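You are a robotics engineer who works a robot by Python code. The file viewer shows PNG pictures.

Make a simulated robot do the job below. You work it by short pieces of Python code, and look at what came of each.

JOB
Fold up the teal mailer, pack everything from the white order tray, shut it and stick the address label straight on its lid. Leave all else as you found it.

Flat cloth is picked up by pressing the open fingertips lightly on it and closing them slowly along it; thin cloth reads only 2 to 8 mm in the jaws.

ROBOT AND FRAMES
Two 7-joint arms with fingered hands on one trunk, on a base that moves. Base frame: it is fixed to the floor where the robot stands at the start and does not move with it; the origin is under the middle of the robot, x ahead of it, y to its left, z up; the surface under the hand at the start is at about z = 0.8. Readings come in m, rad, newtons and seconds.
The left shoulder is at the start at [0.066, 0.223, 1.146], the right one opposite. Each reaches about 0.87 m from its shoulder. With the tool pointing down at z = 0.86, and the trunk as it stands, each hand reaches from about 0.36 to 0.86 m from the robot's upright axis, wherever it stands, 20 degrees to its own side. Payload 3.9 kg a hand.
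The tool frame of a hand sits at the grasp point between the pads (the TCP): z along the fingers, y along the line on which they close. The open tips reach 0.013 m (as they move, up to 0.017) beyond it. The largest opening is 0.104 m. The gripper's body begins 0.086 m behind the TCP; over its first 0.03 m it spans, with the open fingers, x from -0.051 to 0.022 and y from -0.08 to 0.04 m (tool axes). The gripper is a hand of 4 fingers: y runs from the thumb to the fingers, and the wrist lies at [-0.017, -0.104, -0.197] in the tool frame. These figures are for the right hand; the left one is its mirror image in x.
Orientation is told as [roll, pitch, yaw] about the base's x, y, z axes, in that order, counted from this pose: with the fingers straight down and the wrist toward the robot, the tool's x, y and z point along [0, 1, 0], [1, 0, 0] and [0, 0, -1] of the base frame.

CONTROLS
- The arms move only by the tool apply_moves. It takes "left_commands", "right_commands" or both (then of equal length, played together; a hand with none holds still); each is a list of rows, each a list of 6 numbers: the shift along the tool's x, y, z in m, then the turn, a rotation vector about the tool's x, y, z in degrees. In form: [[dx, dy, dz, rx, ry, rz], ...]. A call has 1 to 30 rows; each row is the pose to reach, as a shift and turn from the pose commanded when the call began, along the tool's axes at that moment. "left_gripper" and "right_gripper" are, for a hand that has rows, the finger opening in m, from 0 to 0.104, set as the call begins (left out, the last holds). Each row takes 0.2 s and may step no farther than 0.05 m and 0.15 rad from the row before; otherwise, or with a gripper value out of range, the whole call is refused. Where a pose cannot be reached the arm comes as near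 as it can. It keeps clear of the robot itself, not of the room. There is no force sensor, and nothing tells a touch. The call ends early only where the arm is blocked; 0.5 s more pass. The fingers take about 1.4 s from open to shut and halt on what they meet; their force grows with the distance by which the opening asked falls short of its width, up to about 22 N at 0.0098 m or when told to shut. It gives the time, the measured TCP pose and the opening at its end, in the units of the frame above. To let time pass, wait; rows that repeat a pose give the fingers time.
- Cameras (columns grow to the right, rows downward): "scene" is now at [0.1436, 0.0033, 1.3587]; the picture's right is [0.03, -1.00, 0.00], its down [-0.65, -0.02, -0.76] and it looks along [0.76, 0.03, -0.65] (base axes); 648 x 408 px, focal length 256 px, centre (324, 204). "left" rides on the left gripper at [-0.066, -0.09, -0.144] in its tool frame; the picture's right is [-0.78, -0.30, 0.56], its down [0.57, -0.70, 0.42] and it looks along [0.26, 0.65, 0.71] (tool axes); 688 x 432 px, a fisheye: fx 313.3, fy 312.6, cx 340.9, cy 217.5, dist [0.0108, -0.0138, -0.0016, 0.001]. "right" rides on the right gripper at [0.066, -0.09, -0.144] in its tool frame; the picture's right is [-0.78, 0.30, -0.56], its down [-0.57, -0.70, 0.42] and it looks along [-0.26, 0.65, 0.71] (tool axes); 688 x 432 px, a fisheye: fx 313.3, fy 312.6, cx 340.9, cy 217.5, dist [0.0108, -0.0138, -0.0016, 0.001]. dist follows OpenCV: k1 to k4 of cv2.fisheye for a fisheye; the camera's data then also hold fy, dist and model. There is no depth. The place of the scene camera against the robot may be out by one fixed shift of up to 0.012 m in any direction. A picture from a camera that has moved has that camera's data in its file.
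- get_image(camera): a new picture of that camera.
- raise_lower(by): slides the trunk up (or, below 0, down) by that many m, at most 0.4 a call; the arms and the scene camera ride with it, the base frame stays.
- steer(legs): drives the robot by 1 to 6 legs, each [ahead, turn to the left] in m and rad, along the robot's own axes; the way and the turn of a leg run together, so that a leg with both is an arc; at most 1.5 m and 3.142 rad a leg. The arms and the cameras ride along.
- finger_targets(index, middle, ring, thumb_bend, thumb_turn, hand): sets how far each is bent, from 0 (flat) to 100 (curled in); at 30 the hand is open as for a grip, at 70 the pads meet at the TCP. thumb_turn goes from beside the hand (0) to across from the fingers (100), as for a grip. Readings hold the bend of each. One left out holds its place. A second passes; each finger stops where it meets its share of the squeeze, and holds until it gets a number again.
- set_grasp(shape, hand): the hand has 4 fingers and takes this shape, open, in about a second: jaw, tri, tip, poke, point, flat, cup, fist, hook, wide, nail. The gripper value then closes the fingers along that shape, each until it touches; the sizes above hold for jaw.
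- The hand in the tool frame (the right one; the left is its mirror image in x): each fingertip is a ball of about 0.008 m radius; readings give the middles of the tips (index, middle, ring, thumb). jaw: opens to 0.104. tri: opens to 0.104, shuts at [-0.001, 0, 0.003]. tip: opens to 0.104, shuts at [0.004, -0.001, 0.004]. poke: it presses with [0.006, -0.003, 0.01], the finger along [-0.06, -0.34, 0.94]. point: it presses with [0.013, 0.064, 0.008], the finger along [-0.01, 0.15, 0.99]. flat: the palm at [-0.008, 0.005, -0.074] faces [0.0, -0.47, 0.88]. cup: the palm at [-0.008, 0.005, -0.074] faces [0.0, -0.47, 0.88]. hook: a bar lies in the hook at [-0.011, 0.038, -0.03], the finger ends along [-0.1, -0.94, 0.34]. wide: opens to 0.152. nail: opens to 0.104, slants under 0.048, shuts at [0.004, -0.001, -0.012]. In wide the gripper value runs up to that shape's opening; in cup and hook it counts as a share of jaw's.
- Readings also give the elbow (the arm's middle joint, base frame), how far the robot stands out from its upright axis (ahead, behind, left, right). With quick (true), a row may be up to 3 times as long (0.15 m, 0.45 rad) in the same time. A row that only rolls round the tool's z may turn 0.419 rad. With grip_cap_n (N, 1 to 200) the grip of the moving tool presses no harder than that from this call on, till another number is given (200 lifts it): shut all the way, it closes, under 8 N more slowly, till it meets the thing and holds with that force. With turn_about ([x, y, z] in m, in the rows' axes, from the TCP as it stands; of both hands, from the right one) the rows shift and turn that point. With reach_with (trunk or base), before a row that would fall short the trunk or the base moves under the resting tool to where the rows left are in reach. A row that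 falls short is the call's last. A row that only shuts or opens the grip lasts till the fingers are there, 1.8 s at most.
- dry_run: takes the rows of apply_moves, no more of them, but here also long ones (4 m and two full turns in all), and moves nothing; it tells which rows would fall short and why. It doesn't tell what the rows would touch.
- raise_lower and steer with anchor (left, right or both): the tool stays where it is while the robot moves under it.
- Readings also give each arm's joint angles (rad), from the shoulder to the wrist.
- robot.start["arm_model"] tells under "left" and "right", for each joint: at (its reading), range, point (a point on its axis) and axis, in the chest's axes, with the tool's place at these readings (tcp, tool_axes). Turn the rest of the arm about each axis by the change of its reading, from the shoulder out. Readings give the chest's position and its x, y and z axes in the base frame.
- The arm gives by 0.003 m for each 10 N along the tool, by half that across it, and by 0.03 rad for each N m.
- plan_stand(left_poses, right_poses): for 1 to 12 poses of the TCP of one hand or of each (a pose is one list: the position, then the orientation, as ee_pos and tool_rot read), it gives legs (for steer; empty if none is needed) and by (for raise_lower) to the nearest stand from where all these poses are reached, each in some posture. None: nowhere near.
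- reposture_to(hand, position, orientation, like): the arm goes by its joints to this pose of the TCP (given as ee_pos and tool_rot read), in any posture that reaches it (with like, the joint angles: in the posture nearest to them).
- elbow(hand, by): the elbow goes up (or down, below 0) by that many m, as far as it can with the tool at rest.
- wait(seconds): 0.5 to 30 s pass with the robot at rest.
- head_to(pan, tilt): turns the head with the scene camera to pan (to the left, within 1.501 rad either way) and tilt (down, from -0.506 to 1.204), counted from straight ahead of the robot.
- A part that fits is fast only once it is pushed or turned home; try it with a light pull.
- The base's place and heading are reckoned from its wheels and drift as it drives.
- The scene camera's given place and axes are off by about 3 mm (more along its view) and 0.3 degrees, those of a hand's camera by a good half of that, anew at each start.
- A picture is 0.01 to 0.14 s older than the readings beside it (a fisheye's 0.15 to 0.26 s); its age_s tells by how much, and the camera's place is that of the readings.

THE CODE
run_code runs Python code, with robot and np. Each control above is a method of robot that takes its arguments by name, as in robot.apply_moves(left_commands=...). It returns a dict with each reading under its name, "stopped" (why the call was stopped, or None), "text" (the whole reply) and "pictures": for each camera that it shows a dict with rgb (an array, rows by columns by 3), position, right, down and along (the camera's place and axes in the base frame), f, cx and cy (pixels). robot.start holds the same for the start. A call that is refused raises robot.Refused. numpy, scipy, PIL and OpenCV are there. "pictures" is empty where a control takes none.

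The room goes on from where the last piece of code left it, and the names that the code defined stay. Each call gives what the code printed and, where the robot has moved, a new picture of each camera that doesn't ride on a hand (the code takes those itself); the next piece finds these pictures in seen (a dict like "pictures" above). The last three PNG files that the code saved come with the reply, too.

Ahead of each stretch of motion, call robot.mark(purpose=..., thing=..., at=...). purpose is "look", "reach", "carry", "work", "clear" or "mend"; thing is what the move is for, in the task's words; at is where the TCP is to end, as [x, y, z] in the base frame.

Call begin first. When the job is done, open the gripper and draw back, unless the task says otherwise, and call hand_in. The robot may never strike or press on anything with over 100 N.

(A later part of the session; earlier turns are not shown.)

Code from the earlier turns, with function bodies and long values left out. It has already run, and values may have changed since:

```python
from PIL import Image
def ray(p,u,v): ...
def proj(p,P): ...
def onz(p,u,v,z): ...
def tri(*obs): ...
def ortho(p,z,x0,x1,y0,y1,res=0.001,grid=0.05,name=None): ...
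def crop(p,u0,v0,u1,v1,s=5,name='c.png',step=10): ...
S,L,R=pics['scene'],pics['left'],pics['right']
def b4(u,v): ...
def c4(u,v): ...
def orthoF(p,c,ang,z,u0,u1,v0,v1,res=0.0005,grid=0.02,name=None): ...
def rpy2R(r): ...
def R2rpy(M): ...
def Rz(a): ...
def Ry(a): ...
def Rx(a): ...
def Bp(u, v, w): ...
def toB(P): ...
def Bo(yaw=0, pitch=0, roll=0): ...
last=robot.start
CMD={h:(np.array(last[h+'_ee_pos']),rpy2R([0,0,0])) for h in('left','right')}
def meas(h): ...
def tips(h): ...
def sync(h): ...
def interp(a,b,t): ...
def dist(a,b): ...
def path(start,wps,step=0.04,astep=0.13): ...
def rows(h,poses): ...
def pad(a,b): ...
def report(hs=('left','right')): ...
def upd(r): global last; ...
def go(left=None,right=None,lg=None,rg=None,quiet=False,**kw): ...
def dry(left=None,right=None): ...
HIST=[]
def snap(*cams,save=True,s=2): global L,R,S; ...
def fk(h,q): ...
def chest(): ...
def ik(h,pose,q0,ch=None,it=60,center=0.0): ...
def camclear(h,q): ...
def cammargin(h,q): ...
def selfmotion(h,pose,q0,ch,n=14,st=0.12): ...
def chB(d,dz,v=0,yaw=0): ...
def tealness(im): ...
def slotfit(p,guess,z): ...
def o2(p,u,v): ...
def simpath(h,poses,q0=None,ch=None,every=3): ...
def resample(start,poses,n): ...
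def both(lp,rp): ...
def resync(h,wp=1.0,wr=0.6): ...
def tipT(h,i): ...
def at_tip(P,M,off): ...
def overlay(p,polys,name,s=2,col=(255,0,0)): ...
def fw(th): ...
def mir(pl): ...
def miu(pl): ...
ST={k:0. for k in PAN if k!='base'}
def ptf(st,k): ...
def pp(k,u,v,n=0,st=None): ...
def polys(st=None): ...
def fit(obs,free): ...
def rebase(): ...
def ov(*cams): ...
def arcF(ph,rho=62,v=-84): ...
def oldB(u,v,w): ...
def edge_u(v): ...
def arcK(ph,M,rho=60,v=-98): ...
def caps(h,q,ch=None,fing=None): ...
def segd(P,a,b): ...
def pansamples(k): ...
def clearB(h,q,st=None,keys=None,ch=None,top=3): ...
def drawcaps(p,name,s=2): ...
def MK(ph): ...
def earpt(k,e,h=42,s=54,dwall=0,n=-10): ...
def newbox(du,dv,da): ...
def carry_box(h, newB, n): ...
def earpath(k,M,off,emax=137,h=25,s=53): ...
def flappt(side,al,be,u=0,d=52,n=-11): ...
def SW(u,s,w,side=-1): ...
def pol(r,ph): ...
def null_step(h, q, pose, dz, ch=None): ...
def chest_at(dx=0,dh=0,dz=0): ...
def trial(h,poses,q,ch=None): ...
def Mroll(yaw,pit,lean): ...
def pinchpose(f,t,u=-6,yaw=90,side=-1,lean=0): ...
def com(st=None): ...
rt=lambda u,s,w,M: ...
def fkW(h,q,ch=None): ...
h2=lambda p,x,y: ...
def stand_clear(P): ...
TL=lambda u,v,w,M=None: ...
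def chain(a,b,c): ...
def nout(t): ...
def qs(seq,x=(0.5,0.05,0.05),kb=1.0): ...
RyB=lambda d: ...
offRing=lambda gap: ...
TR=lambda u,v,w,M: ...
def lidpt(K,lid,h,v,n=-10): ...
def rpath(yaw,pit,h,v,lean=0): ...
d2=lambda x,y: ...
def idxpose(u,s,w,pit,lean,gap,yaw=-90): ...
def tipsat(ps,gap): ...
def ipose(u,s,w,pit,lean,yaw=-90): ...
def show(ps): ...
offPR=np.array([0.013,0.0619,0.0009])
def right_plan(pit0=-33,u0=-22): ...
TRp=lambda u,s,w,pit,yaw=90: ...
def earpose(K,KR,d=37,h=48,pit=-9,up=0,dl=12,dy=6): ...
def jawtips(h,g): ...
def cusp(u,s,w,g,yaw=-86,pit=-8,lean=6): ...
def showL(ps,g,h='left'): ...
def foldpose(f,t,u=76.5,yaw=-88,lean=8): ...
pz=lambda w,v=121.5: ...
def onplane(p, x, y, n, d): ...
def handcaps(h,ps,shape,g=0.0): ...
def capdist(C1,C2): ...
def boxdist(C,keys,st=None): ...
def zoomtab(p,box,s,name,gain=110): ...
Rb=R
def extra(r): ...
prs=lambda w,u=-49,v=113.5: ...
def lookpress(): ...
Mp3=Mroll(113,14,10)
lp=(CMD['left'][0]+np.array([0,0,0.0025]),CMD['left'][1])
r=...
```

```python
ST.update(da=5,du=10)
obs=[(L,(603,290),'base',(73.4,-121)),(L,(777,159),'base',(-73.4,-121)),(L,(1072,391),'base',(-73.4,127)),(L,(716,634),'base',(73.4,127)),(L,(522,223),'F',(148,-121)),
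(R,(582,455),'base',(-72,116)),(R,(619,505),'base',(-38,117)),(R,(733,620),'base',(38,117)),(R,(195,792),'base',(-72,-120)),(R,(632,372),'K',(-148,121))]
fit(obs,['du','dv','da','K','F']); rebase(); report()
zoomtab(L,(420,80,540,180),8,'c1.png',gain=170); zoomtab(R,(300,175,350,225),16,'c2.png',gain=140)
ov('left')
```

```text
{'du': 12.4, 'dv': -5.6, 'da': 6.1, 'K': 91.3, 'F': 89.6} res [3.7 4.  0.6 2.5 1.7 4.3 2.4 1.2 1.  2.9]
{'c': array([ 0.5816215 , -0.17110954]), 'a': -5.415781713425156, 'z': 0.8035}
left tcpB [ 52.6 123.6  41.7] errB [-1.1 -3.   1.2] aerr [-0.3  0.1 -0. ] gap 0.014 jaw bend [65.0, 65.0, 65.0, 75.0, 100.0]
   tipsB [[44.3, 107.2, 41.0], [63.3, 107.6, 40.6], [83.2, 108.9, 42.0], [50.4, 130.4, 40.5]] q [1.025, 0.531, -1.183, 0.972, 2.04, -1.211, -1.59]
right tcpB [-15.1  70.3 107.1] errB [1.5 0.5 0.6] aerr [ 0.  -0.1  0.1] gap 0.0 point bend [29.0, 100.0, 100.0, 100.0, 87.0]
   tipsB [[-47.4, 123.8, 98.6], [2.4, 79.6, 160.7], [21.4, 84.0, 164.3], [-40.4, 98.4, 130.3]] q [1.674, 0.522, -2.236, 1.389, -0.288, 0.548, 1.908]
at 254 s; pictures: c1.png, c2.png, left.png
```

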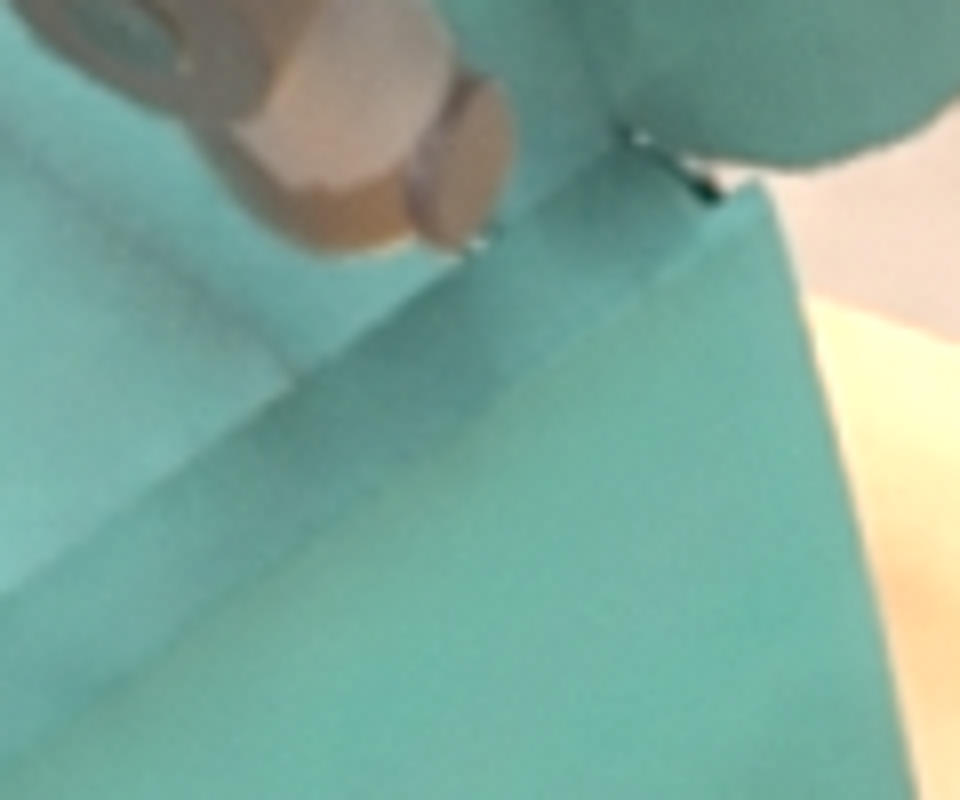

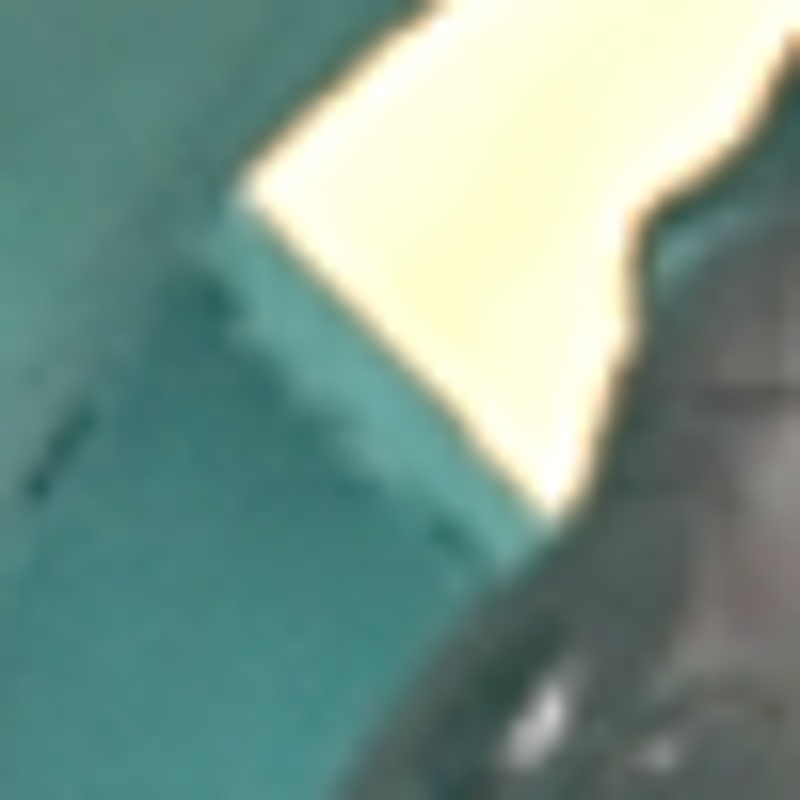

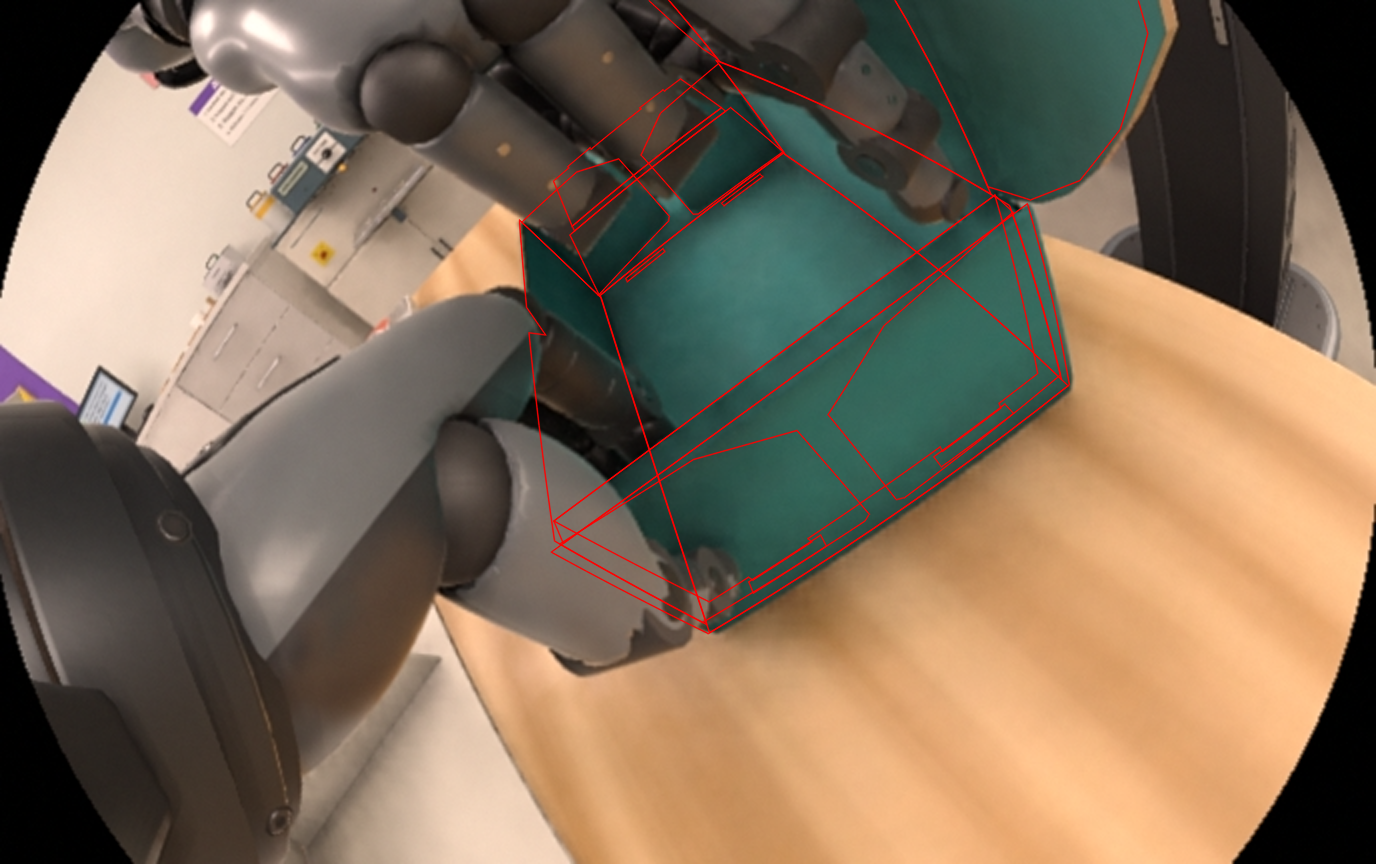

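```python
a=[onplane(R,x,y,(0,0,1),79) for x,y in ((315.1,187.0),(333.6,207))]; b=[onplane(L,x,y,(0,0,1),79.5) for x,y in ((456.4,127.6),(432,145.1))]
print(np.round(a,1),np.round(b,1))
vp=(np.mean([p[1] for p in a])+np.mean([p[1] for p in b]))/2; print(vp)
Mp3=Mroll(110,16,10)
vt=vp-8.0
prs=lambda w,u=-48,v=vt: at_tip(Bp(u,v,w),Mp3,offPR)
robot.mark(purpose='work',thing='teal mailer: press the left wall top down',at=list(map(float,prs(82)[0])))
r=go(right=[prs(92),prs(86),prs(82),prs(78),prs(76),prs(76)]); report(['left']); print(extra(r),last['right_fingertips'][0])
x0,y0=425,80
lookpress()
```

```text
[[-70.5 120.4  79. ]
 [-50.2 120.   79. ]] [[-42.8 120.3  79.5]
 [-28.3 120.1  79.5]]
120.19286951068486
right tcpB [-12.9  62.5  93. ] errB [0.  1.5 5. ] aerr [1.3 0.4 0.1] gap 0.0 point bend [29.0, 100.0, 100.0, 100.0, 87.0]
   tipsB [[-48.1, 115.2, 82.9], [3.9, 73.8, 146.4], [22.6, 79.5, 150.0], [-39.9, 89.5, 115.6]] q [1.642, 0.496, -2.241, 1.33, -0.297, 0.6, 1.852]
left tcpB [ 52.5 124.   41.4] errB [-1.2 -2.7  0.9] aerr [-0.1 -0.   0.1] gap 0.0144 jaw bend [65.0, 65.0, 65.0, 66.0, 100.0]
   tipsB [[44.2, 109.5, 39.5], [63.5, 107.1, 39.7], [82.4, 109.8, 41.9], [52.0, 130.5, 40.2]] q [1.025, 0.529, -1.183, 0.969, 2.039, -1.211, -1.592]
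[] [0.0125, 0.063, 0.0001]
at 256 s; pictures: scene, c1.png, c2.png
```

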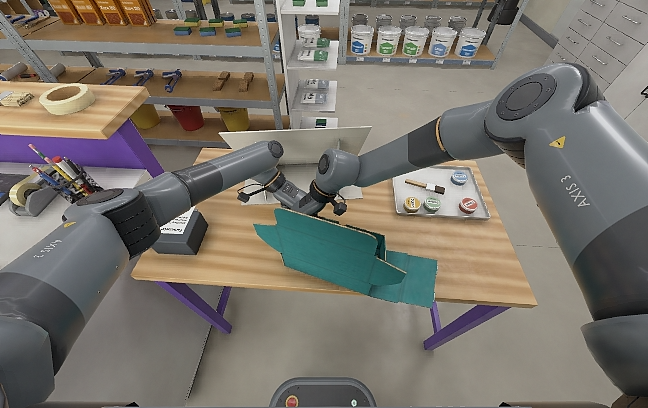

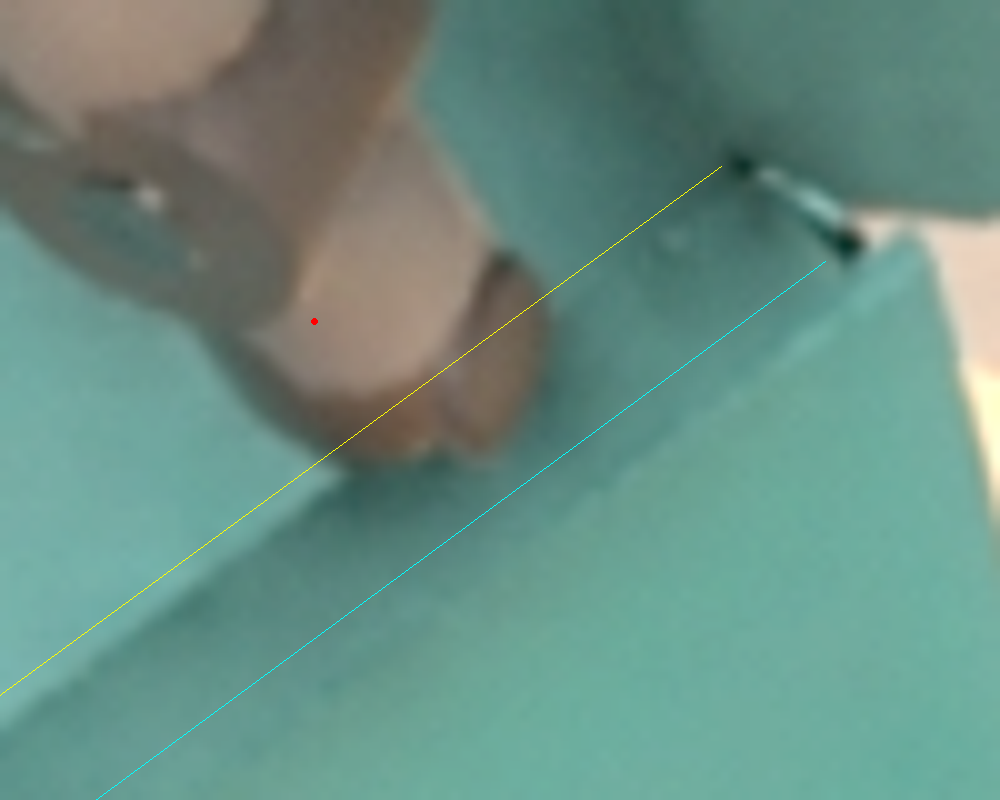

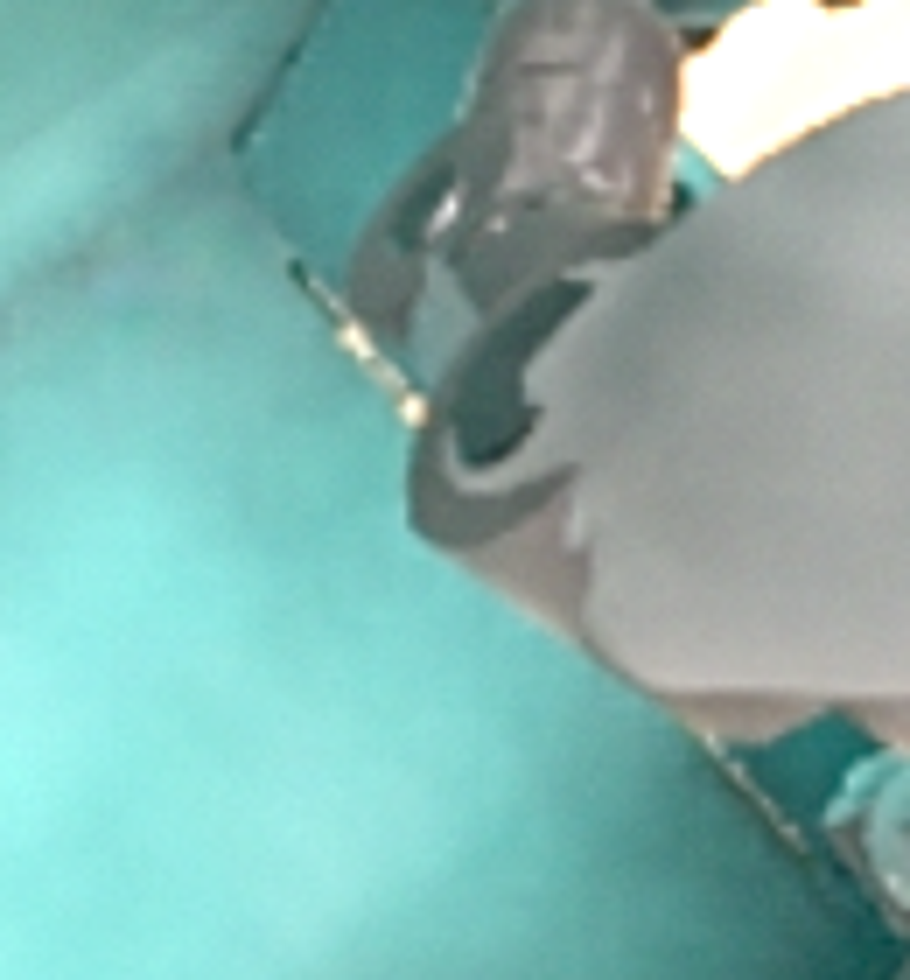

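```python
Rall=[(p,l['time']) for c,p,l in HIST if c=='right' and l['time']>=228]
print([(i,t) for i,(p,t) in enumerate(Rall)])
from scipy.ndimage import gaussian_filter1d
def profile(p,a,b,t0,t1,half=6):
    a=np.array(a,float); b=np.array(b,float); d=(b-a)/np.linalg.norm(b-a); n=np.array([-d[1],d[0]]); Ln=np.linalg.norm(b-a)
    yy,xx=np.mgrid[0:432,0:688]; t=((xx-a[0])*d[0]+(yy-a[1])*d[1])/Ln; s_=(xx-a[0])*n[0]+(yy-a[1])*n[1]
    m=(t>=t0)&(t<=t1)&(np.abs(s_)<half+1); g=np.arange(-half,half+0.01,0.5); col=p['rgb'][m].astype(float); sv=s_[m]
    W=np.exp(-0.5*((sv[None]-g[:,None])/0.25)**2); return g,(W@col)/W.sum(1)[:,None]
def strip(p,box,s=14,gain=110):
    return zoomtab(p,box,s,'tmp.jpg',gain)
ims=[strip(Rall[0][0],(340,135,400,180),11),strip(Rall[5][0],(345,135,405,180),11)]
pC=[p for p,t in Rall if 253.5<t<255][0]
ims2=[strip(Rb,(285,235,345,280),11),strip(pC,(285,225,345,270),11)]
Image.fromarray(np.vstack([np.hstack(ims),np.hstack(ims2)])).save('c1.png')
```

```text
[(0, 229.3), (1, 230.5), (2, 235.3), (3, 238.4), (4, 240.9), (5, 241.9), (6, 247.1), (7, 248.4), (8, 250.0), (9, 251.6), (10, 252.8), (11, 252.8), (12, 252.8), (13, 254.1), (14, 255.6)]
at 256 s; pictures: c1.png
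```

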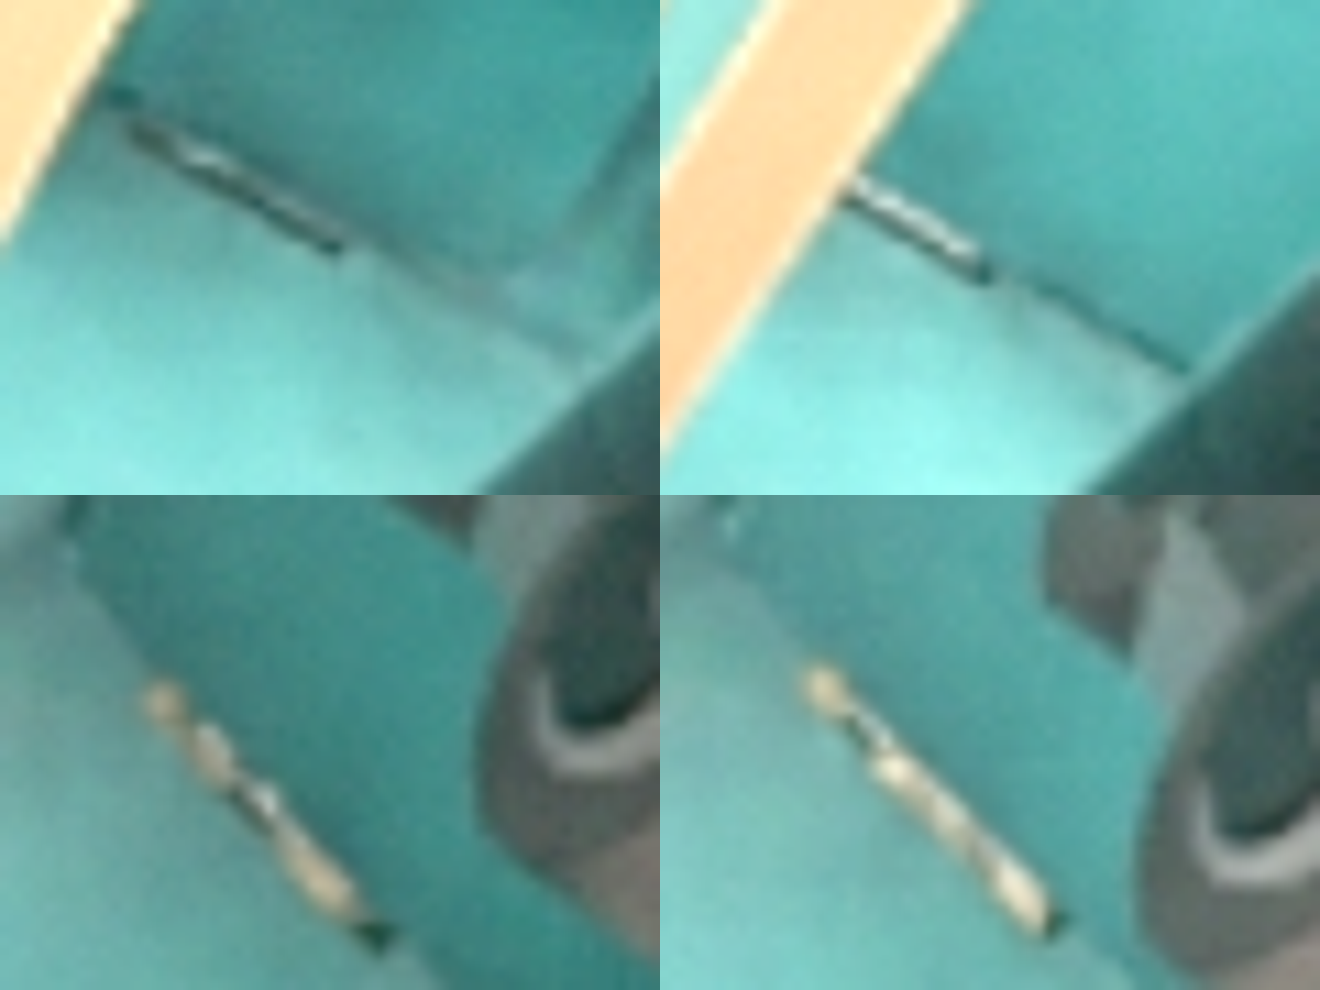

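```python
L_before=L
r=go(right=[prs(74,v=vt-1),prs(72,v=vt-1.5),prs(70,v=vt-2)]); report(['left']); print(extra(r),last['right_fingertips'][0])
lookpress()
```

```text
right tcpB [-11.5  61.6  89.9] errB [1.4 2.6 7.9] aerr [ 2.4  0.7 -0. ] gap 0.0 point bend [27.0, 100.0, 100.0, 100.0, 87.0]
   tipsB [[-47.9, 116.2, 82.1], [5.7, 72.0, 143.4], [24.5, 77.5, 146.9], [-38.2, 88.3, 113.2]] q [1.623, 0.504, -2.229, 1.326, -0.293, 0.595, 1.833]
left tcpB [ 53.1 125.4  41.1] errB [-0.6 -1.3  0.6] aerr [-0.1 -0.   0.1] gap 0.014 jaw bend [65.0, 65.0, 65.0, 66.0, 100.0]
   tipsB [[44.8, 110.8, 39.2], [64.0, 108.5, 39.4], [83.0, 111.1, 41.7], [53.7, 132.6, 39.6]] q [1.025, 0.529, -1.183, 0.969, 2.039, -1.211, -1.592]
[] [0.0133, 0.0647, -0.0012]
at 257 s; pictures: scene, c1.png, c2.png
```

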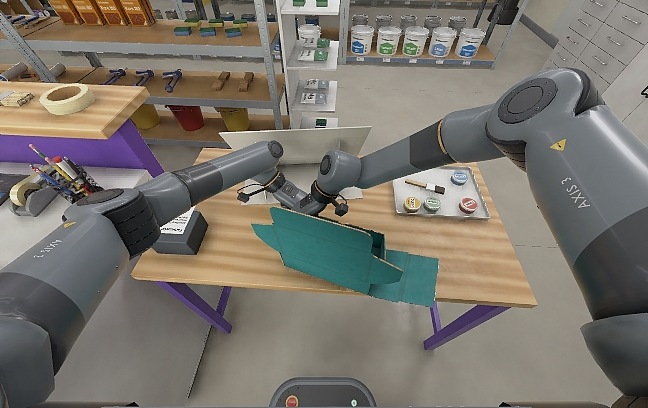

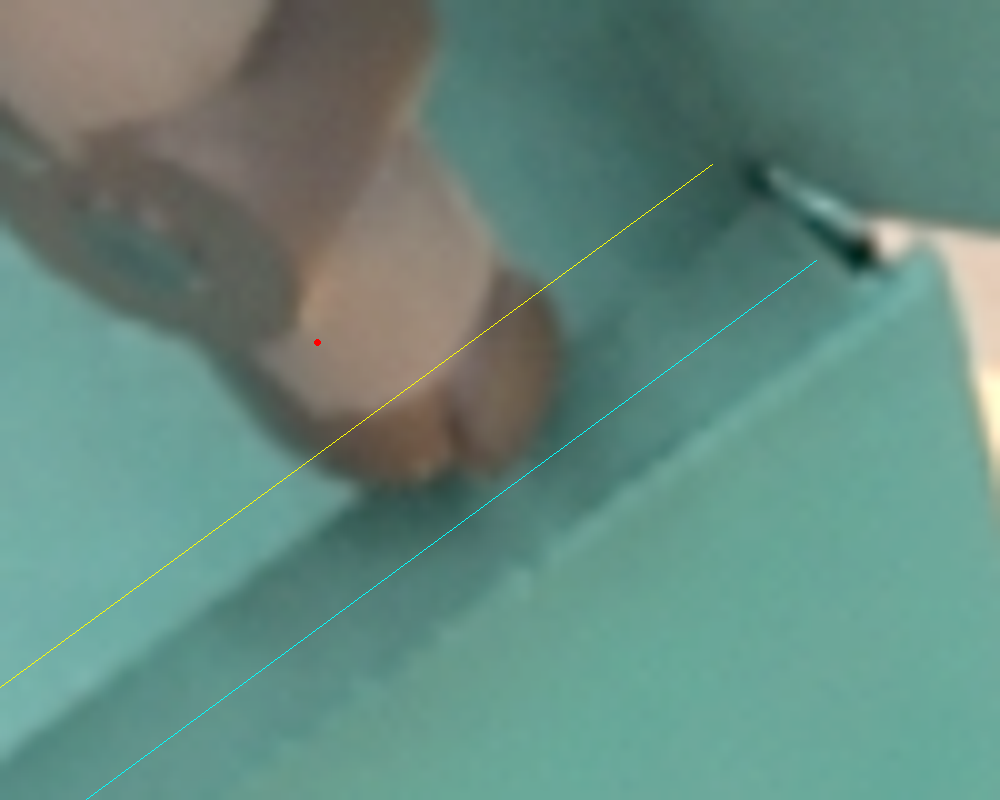

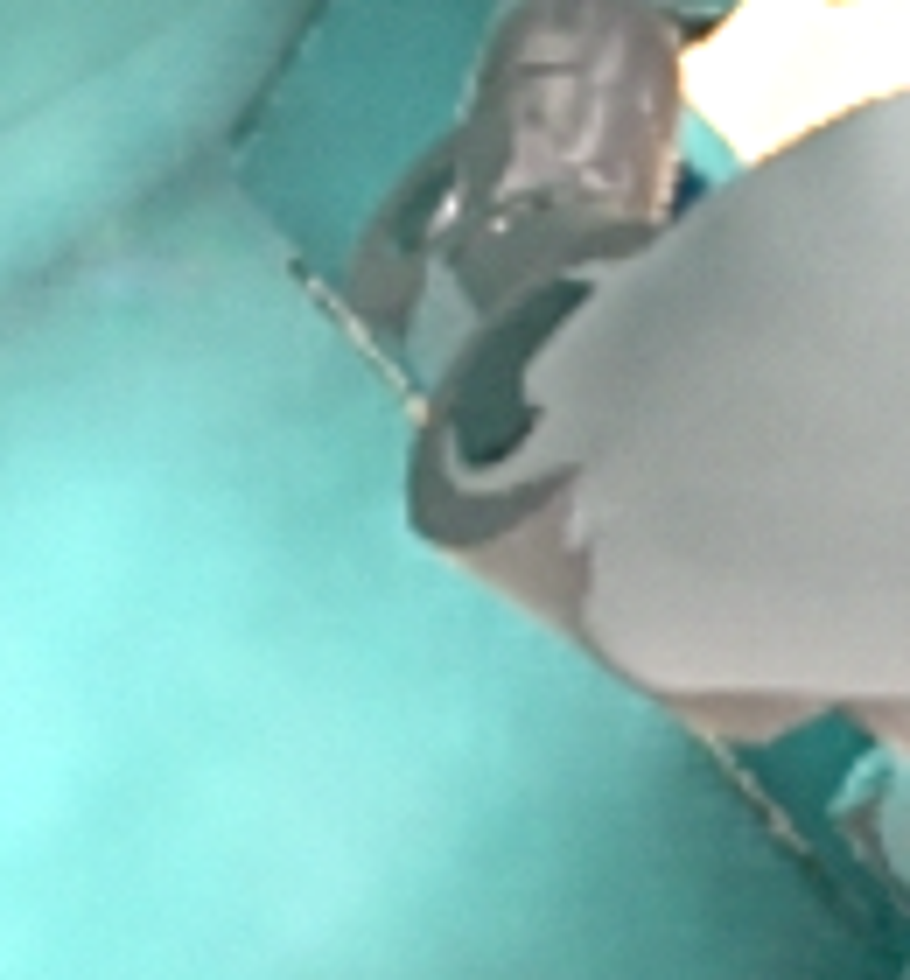

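```python
robot.mark(purpose='work',thing='teal mailer: check that the left roll holds',at=list(map(float,prs(96)[0])))
r=go(right=[prs(75,v=vt-1)]*3,left=[CMD['left']]*3,lg=0.032); print(extra(r))
snap('right',save=False); z1=zoomtab(R,(270,180,410,340),5,'c1.png')
r=go(right=[prs(84),prs(96,v=vt-3),prs(96,v=vt-3),prs(96,v=vt-3)]); print(extra(r)); report(['left'])
snap('left','right'); z2=zoomtab(R,(270,180,410,340),5,'c1.png'); Image.fromarray(np.hstack([z1,z2])).save('c1.png')
```

```text
left tcpB [ 53.3 124.5  41.1] errB [-0.4 -2.2  0.6] aerr [-0.1  0.   0. ] gap 0.0327 jaw bend [58.0, 58.0, 56.0, 57.0, 100.0]
   tipsB [[44.2, 100.2, 39.5], [63.5, 100.6, 40.1], [85.0, 97.9, 43.4], [53.9, 147.6, 35.4]] q [1.025, 0.525, -1.183, 0.965, 2.039, -1.211, -1.593]
right tcpB [-12.7  62.1  92.2] errB [0.2 2.1 5.2] aerr [1.5 0.5 0.1] gap 0.0 point bend [29.0, 100.0, 100.0, 100.0, 87.0]
   tipsB [[-48.5, 115.0, 82.6], [4.1, 73.3, 145.6], [22.9, 78.9, 149.2], [-39.7, 89.0, 114.9]] q [1.639, 0.499, -2.238, 1.335, -0.298, 0.595, 1.848]
["left joints allow a turn about the tool's z of: [0.349, -0.698]"]
right tcpB [-13.6  58.  106.8] errB [-0.7  0.  -1.2] aerr [-0.1 -0.   0. ] gap 0.0 point bend [29.0, 100.0, 100.0, 100.0, 87.0]
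   tipsB [[-49.1, 110.7, 95.4], [2.7, 70.6, 160.1], [21.5, 76.3, 163.7], [-40.7, 85.6, 128.5]] q [1.696, 0.511, -2.258, 1.381, -0.309, 0.599, 1.892]
[]
left tcpB [ 54.3 126.   40.5] errB [ 0.6 -0.7  0. ] aerr [-0.2  0.1 -0. ] gap 0.0327 jaw bend [57.0, 58.0, 58.0, 57.0, 100.0]
   tipsB [[45.3, 101.8, 38.9], [64.5, 102.1, 39.6], [85.6, 101.4, 41.7], [55.0, 149.1, 34.8]] q [1.026, 0.524, -1.183, 0.96, 2.039, -1.215, -1.595]
at 260 s; pictures: scene, left.png, right.png, c1.png
```

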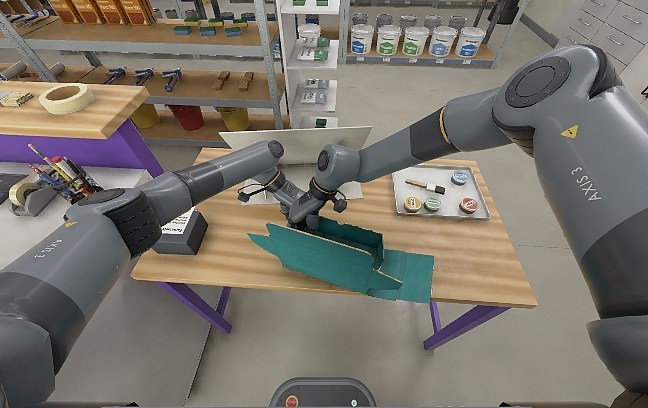

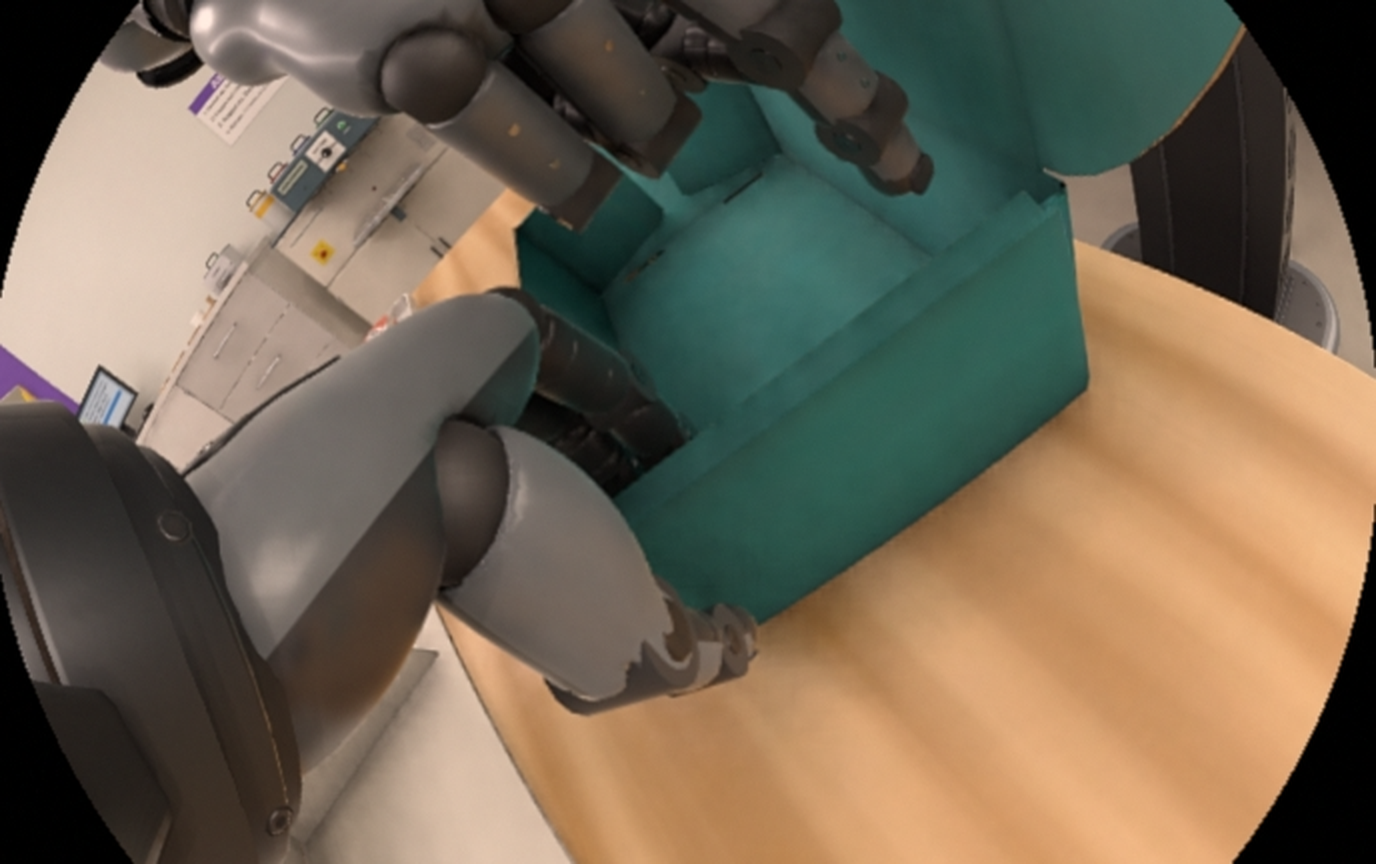

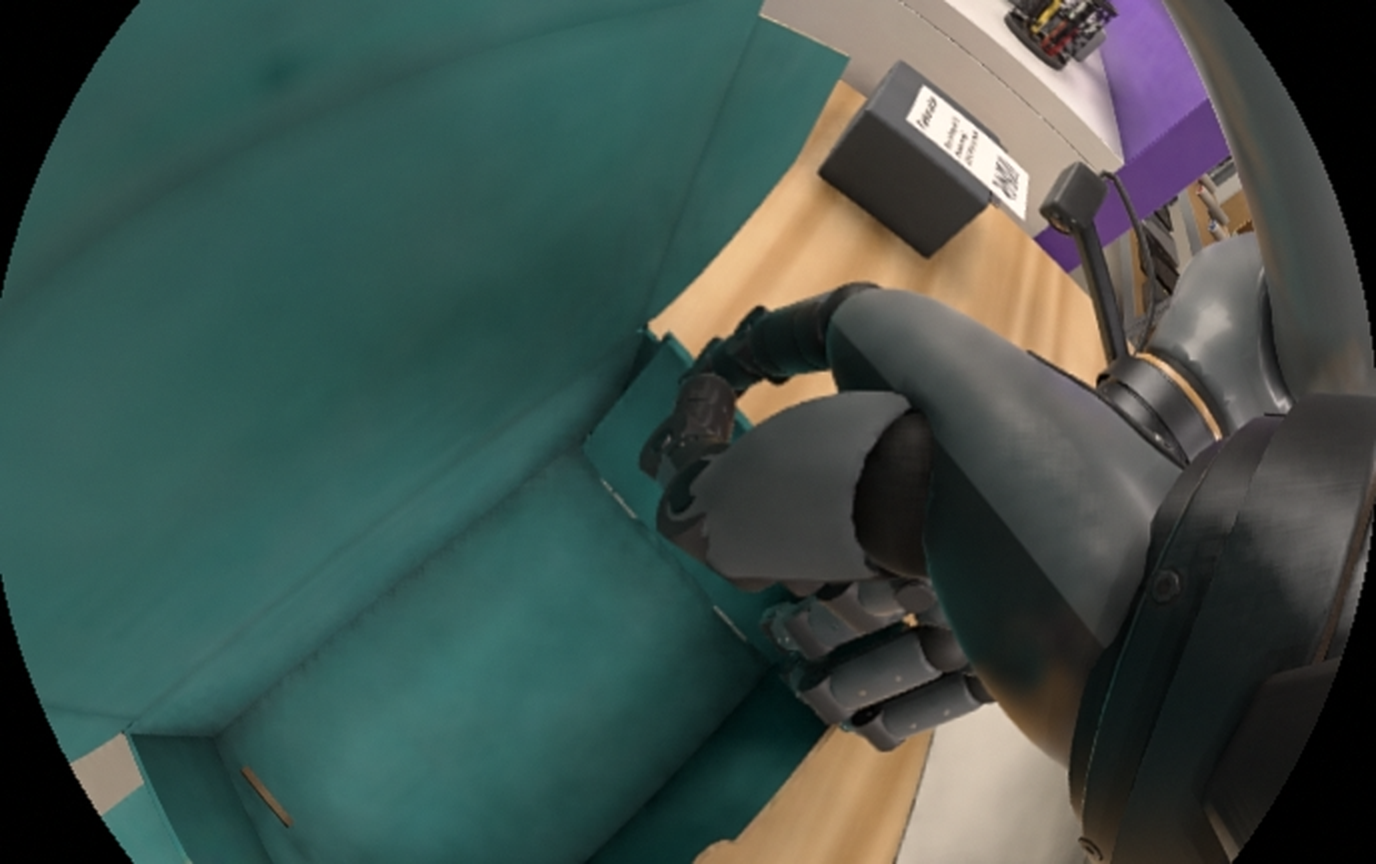

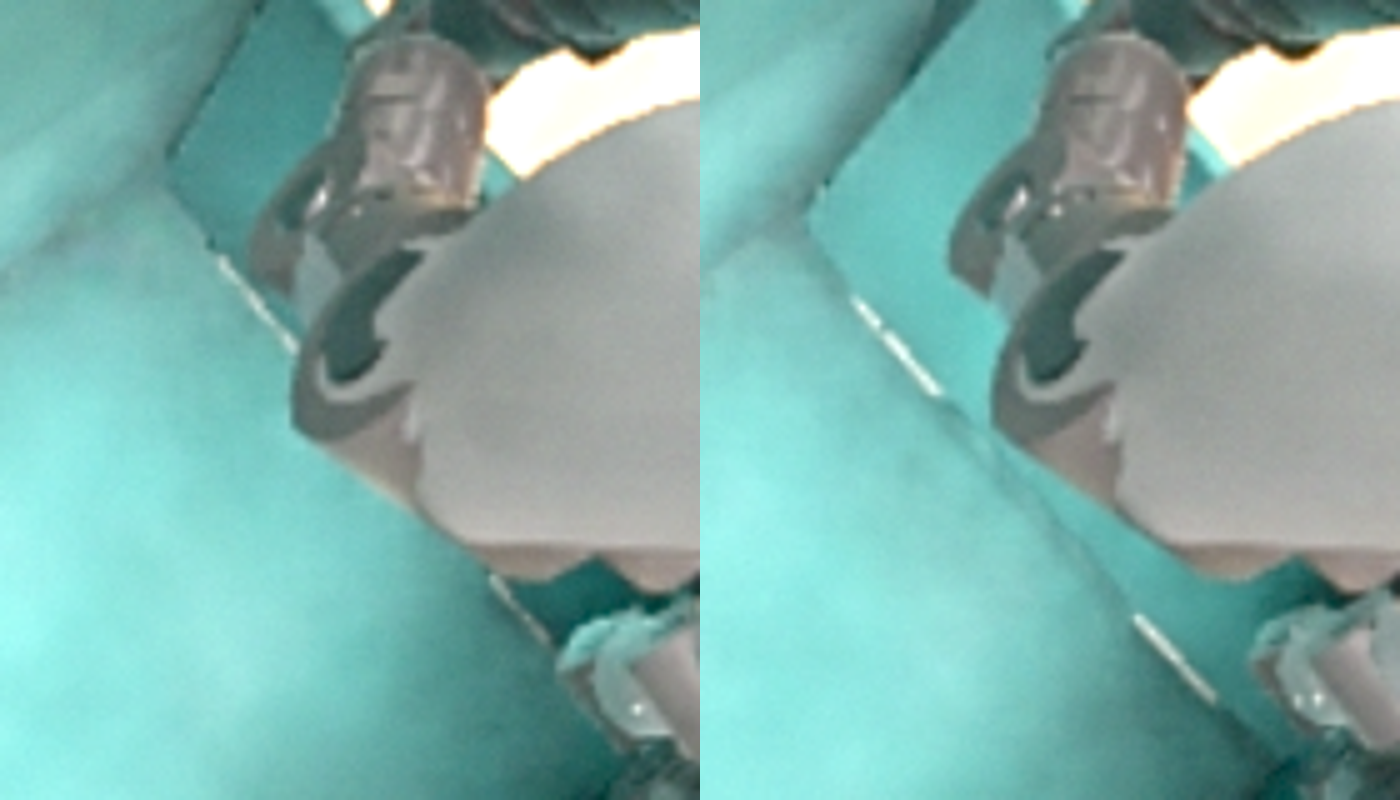

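```python
crop(L,490,75,550,125,18,'c1.png'); crop(R,310,150,360,200,18,'c2.png')
for n,g in (('c1.png',170),('c2.png',130)):
    a=np.array(Image.open(n)).astype(float); Image.fromarray(np.clip((a/g)**0.8*255,0,255).astype(np.uint8)).save(n)
print(toB(L['position']),toB(R['position']))
```

```text
[ -7.97637931 233.29814814 175.5       ] [-31.30799337  -7.98101753 275.1       ]
at 260 s; pictures: c1.png, c2.png
```

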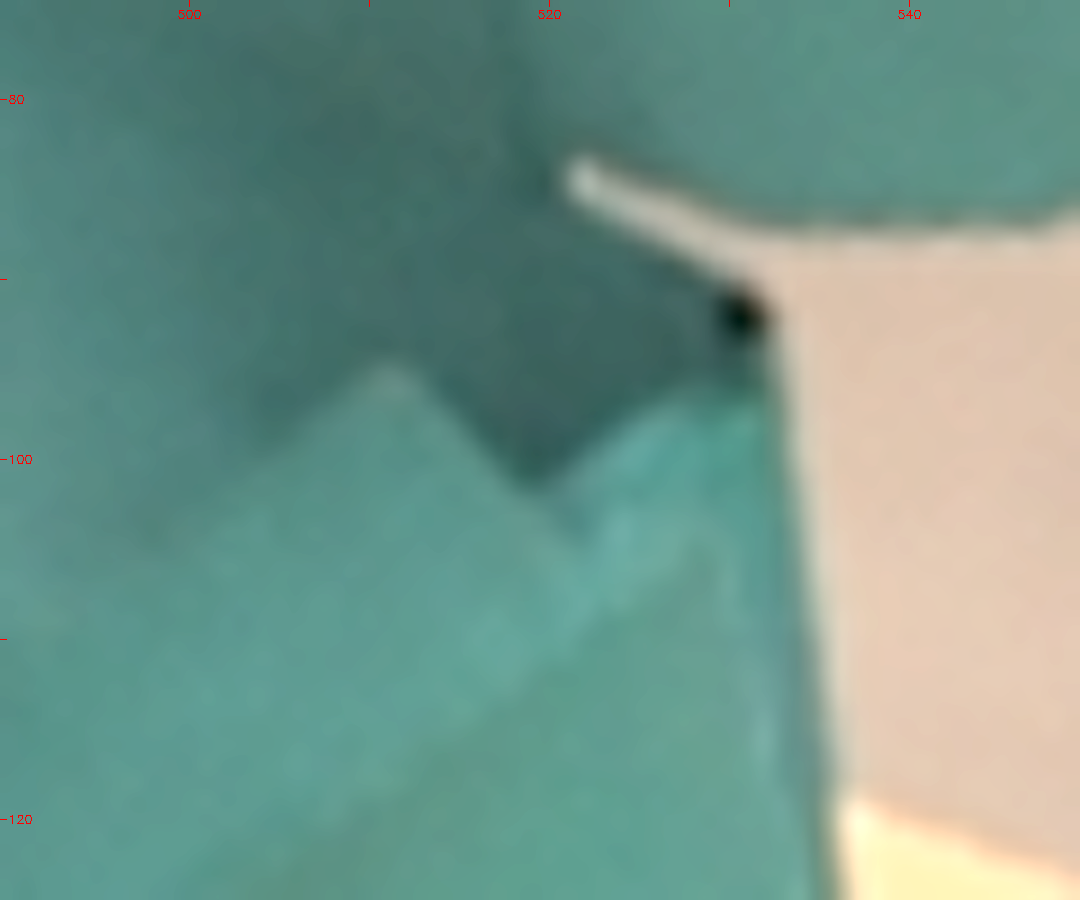

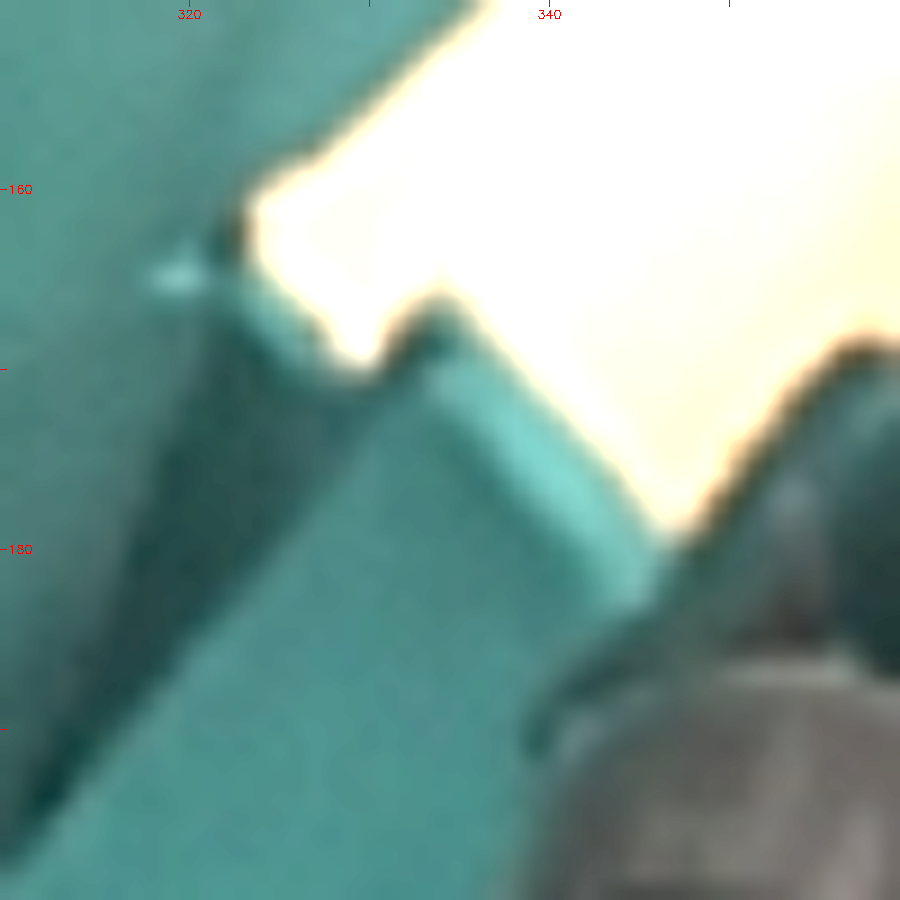

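```python
Lall=[(p,l) for c,p,l in HIST if c=='left' and l['time']>=247]
print([(i,l['time']) for i,(p,l) in enumerate(Lall)])
def inhand(p,l,x,y):
    o,w=ray(p,x/2-0.25,y/2-0.25); P=np.array(l['right_ee_pos']); M=rpy2R(l['right_tool_rot'])
    return M.T@(o-P),M.T@w
def tri_rays(rs):
    A=sum(np.eye(3)-np.outer(w,w) for o,w in rs); b=sum((np.eye(3)-np.outer(w,w))@o for o,w in rs); X=np.linalg.solve(A,b)
    return X,[np.linalg.norm(np.cross(X-o,w))*1000 for o,w in rs]
byt=lambda t:[x for x in Lall if abs(x[1]['time']-t)<0.3][0]
ts=(247.1,248.4,250.0,254.1,Lall[-1][1]['time'])
pts={'M ringside':[(646,168),(736,250),(725,255),(668,198),(655,178)],'M idxside':[(697,105),(783,195),(773,185),(718,135),(700,125)],
     'R ringside':[(570,222),(655,298),(637,316),(583,255),(578,230)],'R idxside':[(612,168),(698,248),(684,255),(627,198),(620,180)]}
for k,v in pts.items():
    X,e=tri_rays([inhand(*byt(t),*px) for t,px in zip(ts,v)]); print(k,(X*1000).round(1),np.round(e,1))
ST.update(K=80,AL=86,BL=45,CL=118,AR=25)
obs=[(L,(602,291),'base',(73.4,-121)),(L,(780,153),'base',(-73.4,-121)),(L,(1088,388),'base',(-73.4,127)),(L,(516,229),'F',(148,-121)),(L,(1063,186),'K',(-148,122)),(L,(1057,200),'AL',(-73.4,201)),(L,(744,186),'base',(-38,-117.5)),
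(R,(218,737),'base',(-72,-120)),(R,(266,797),'base',(-38,-117.5)),(R,(648,322),'K',(-148,122)),(R,(130,733),'K',(-148,-121)),(R,(762,17),'lid',(-289,113.5))]
fit(obs,['du','dv','da','K','F','AL','lid']); rebase(); report()
ov('left','right','scene')
```

```text
[(0, 247.1), (1, 248.4), (2, 250.0), (3, 251.6), (4, 252.8), (5, 252.8), (6, 252.8), (7, 254.1), (8, 255.6), (9, 256.7), (10, 259.7)]
M ringside [-17.5  28.5 -23.8] [1.5 1.7 1.  0.7 1.5]
M idxside [  0.5  28.3 -23.2] [1.3 1.1 1.6 0.7 1.4]
R ringside [-37.5  21.8 -28.3] [0.3 1.3 0.5 0.6 1.7]
R idxside [-22.1  23.1 -28.2] [0.7 1.1 0.8 0.4 1.2]
{'du': -1.9, 'dv': 6.4, 'da': 1.3, 'K': 84.5, 'F': 86.9, 'AL': 86.9, 'lid': -1.2} res [ 4.6  2.5  2.   1.6  2.2  0.5  1.6  1.   2.8  0.7  1.7 11.1]
{'c': array([ 0.58037582, -0.16455598]), 'a': -4.109874120250361, 'z': 0.8035}
left tcpB [ 58.9 118.3  40.5] errB [ 0.6 -0.7  0. ] aerr [-0.2  0.1 -0. ] gap 0.0327 jaw bend [57.0, 58.0, 58.0, 57.0, 100.0]
   tipsB [[49.3, 94.3, 38.9], [68.5, 94.1, 39.6], [89.6, 92.9, 41.7], [60.1, 141.4, 34.8]] q [1.026, 0.524, -1.183, 0.96, 2.039, -1.215, -1.595]
right tcpB [-10.5  51.8 106.8] errB [-0.7  0.  -1.2] aerr [-0.1 -0.   0. ] gap 0.0 point bend [29.0, 100.0, 100.0, 100.0, 87.0]
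   tipsB [[-44.9, 105.4, 95.4], [6.1, 64.1, 160.1], [24.9, 69.3, 163.7], [-37.0, 80.0, 128.5]] q [1.696, 0.511, -2.258, 1.381, -0.309, 0.599, 1.892]
at 260 s; pictures: left.png, right.png, scene.png
```

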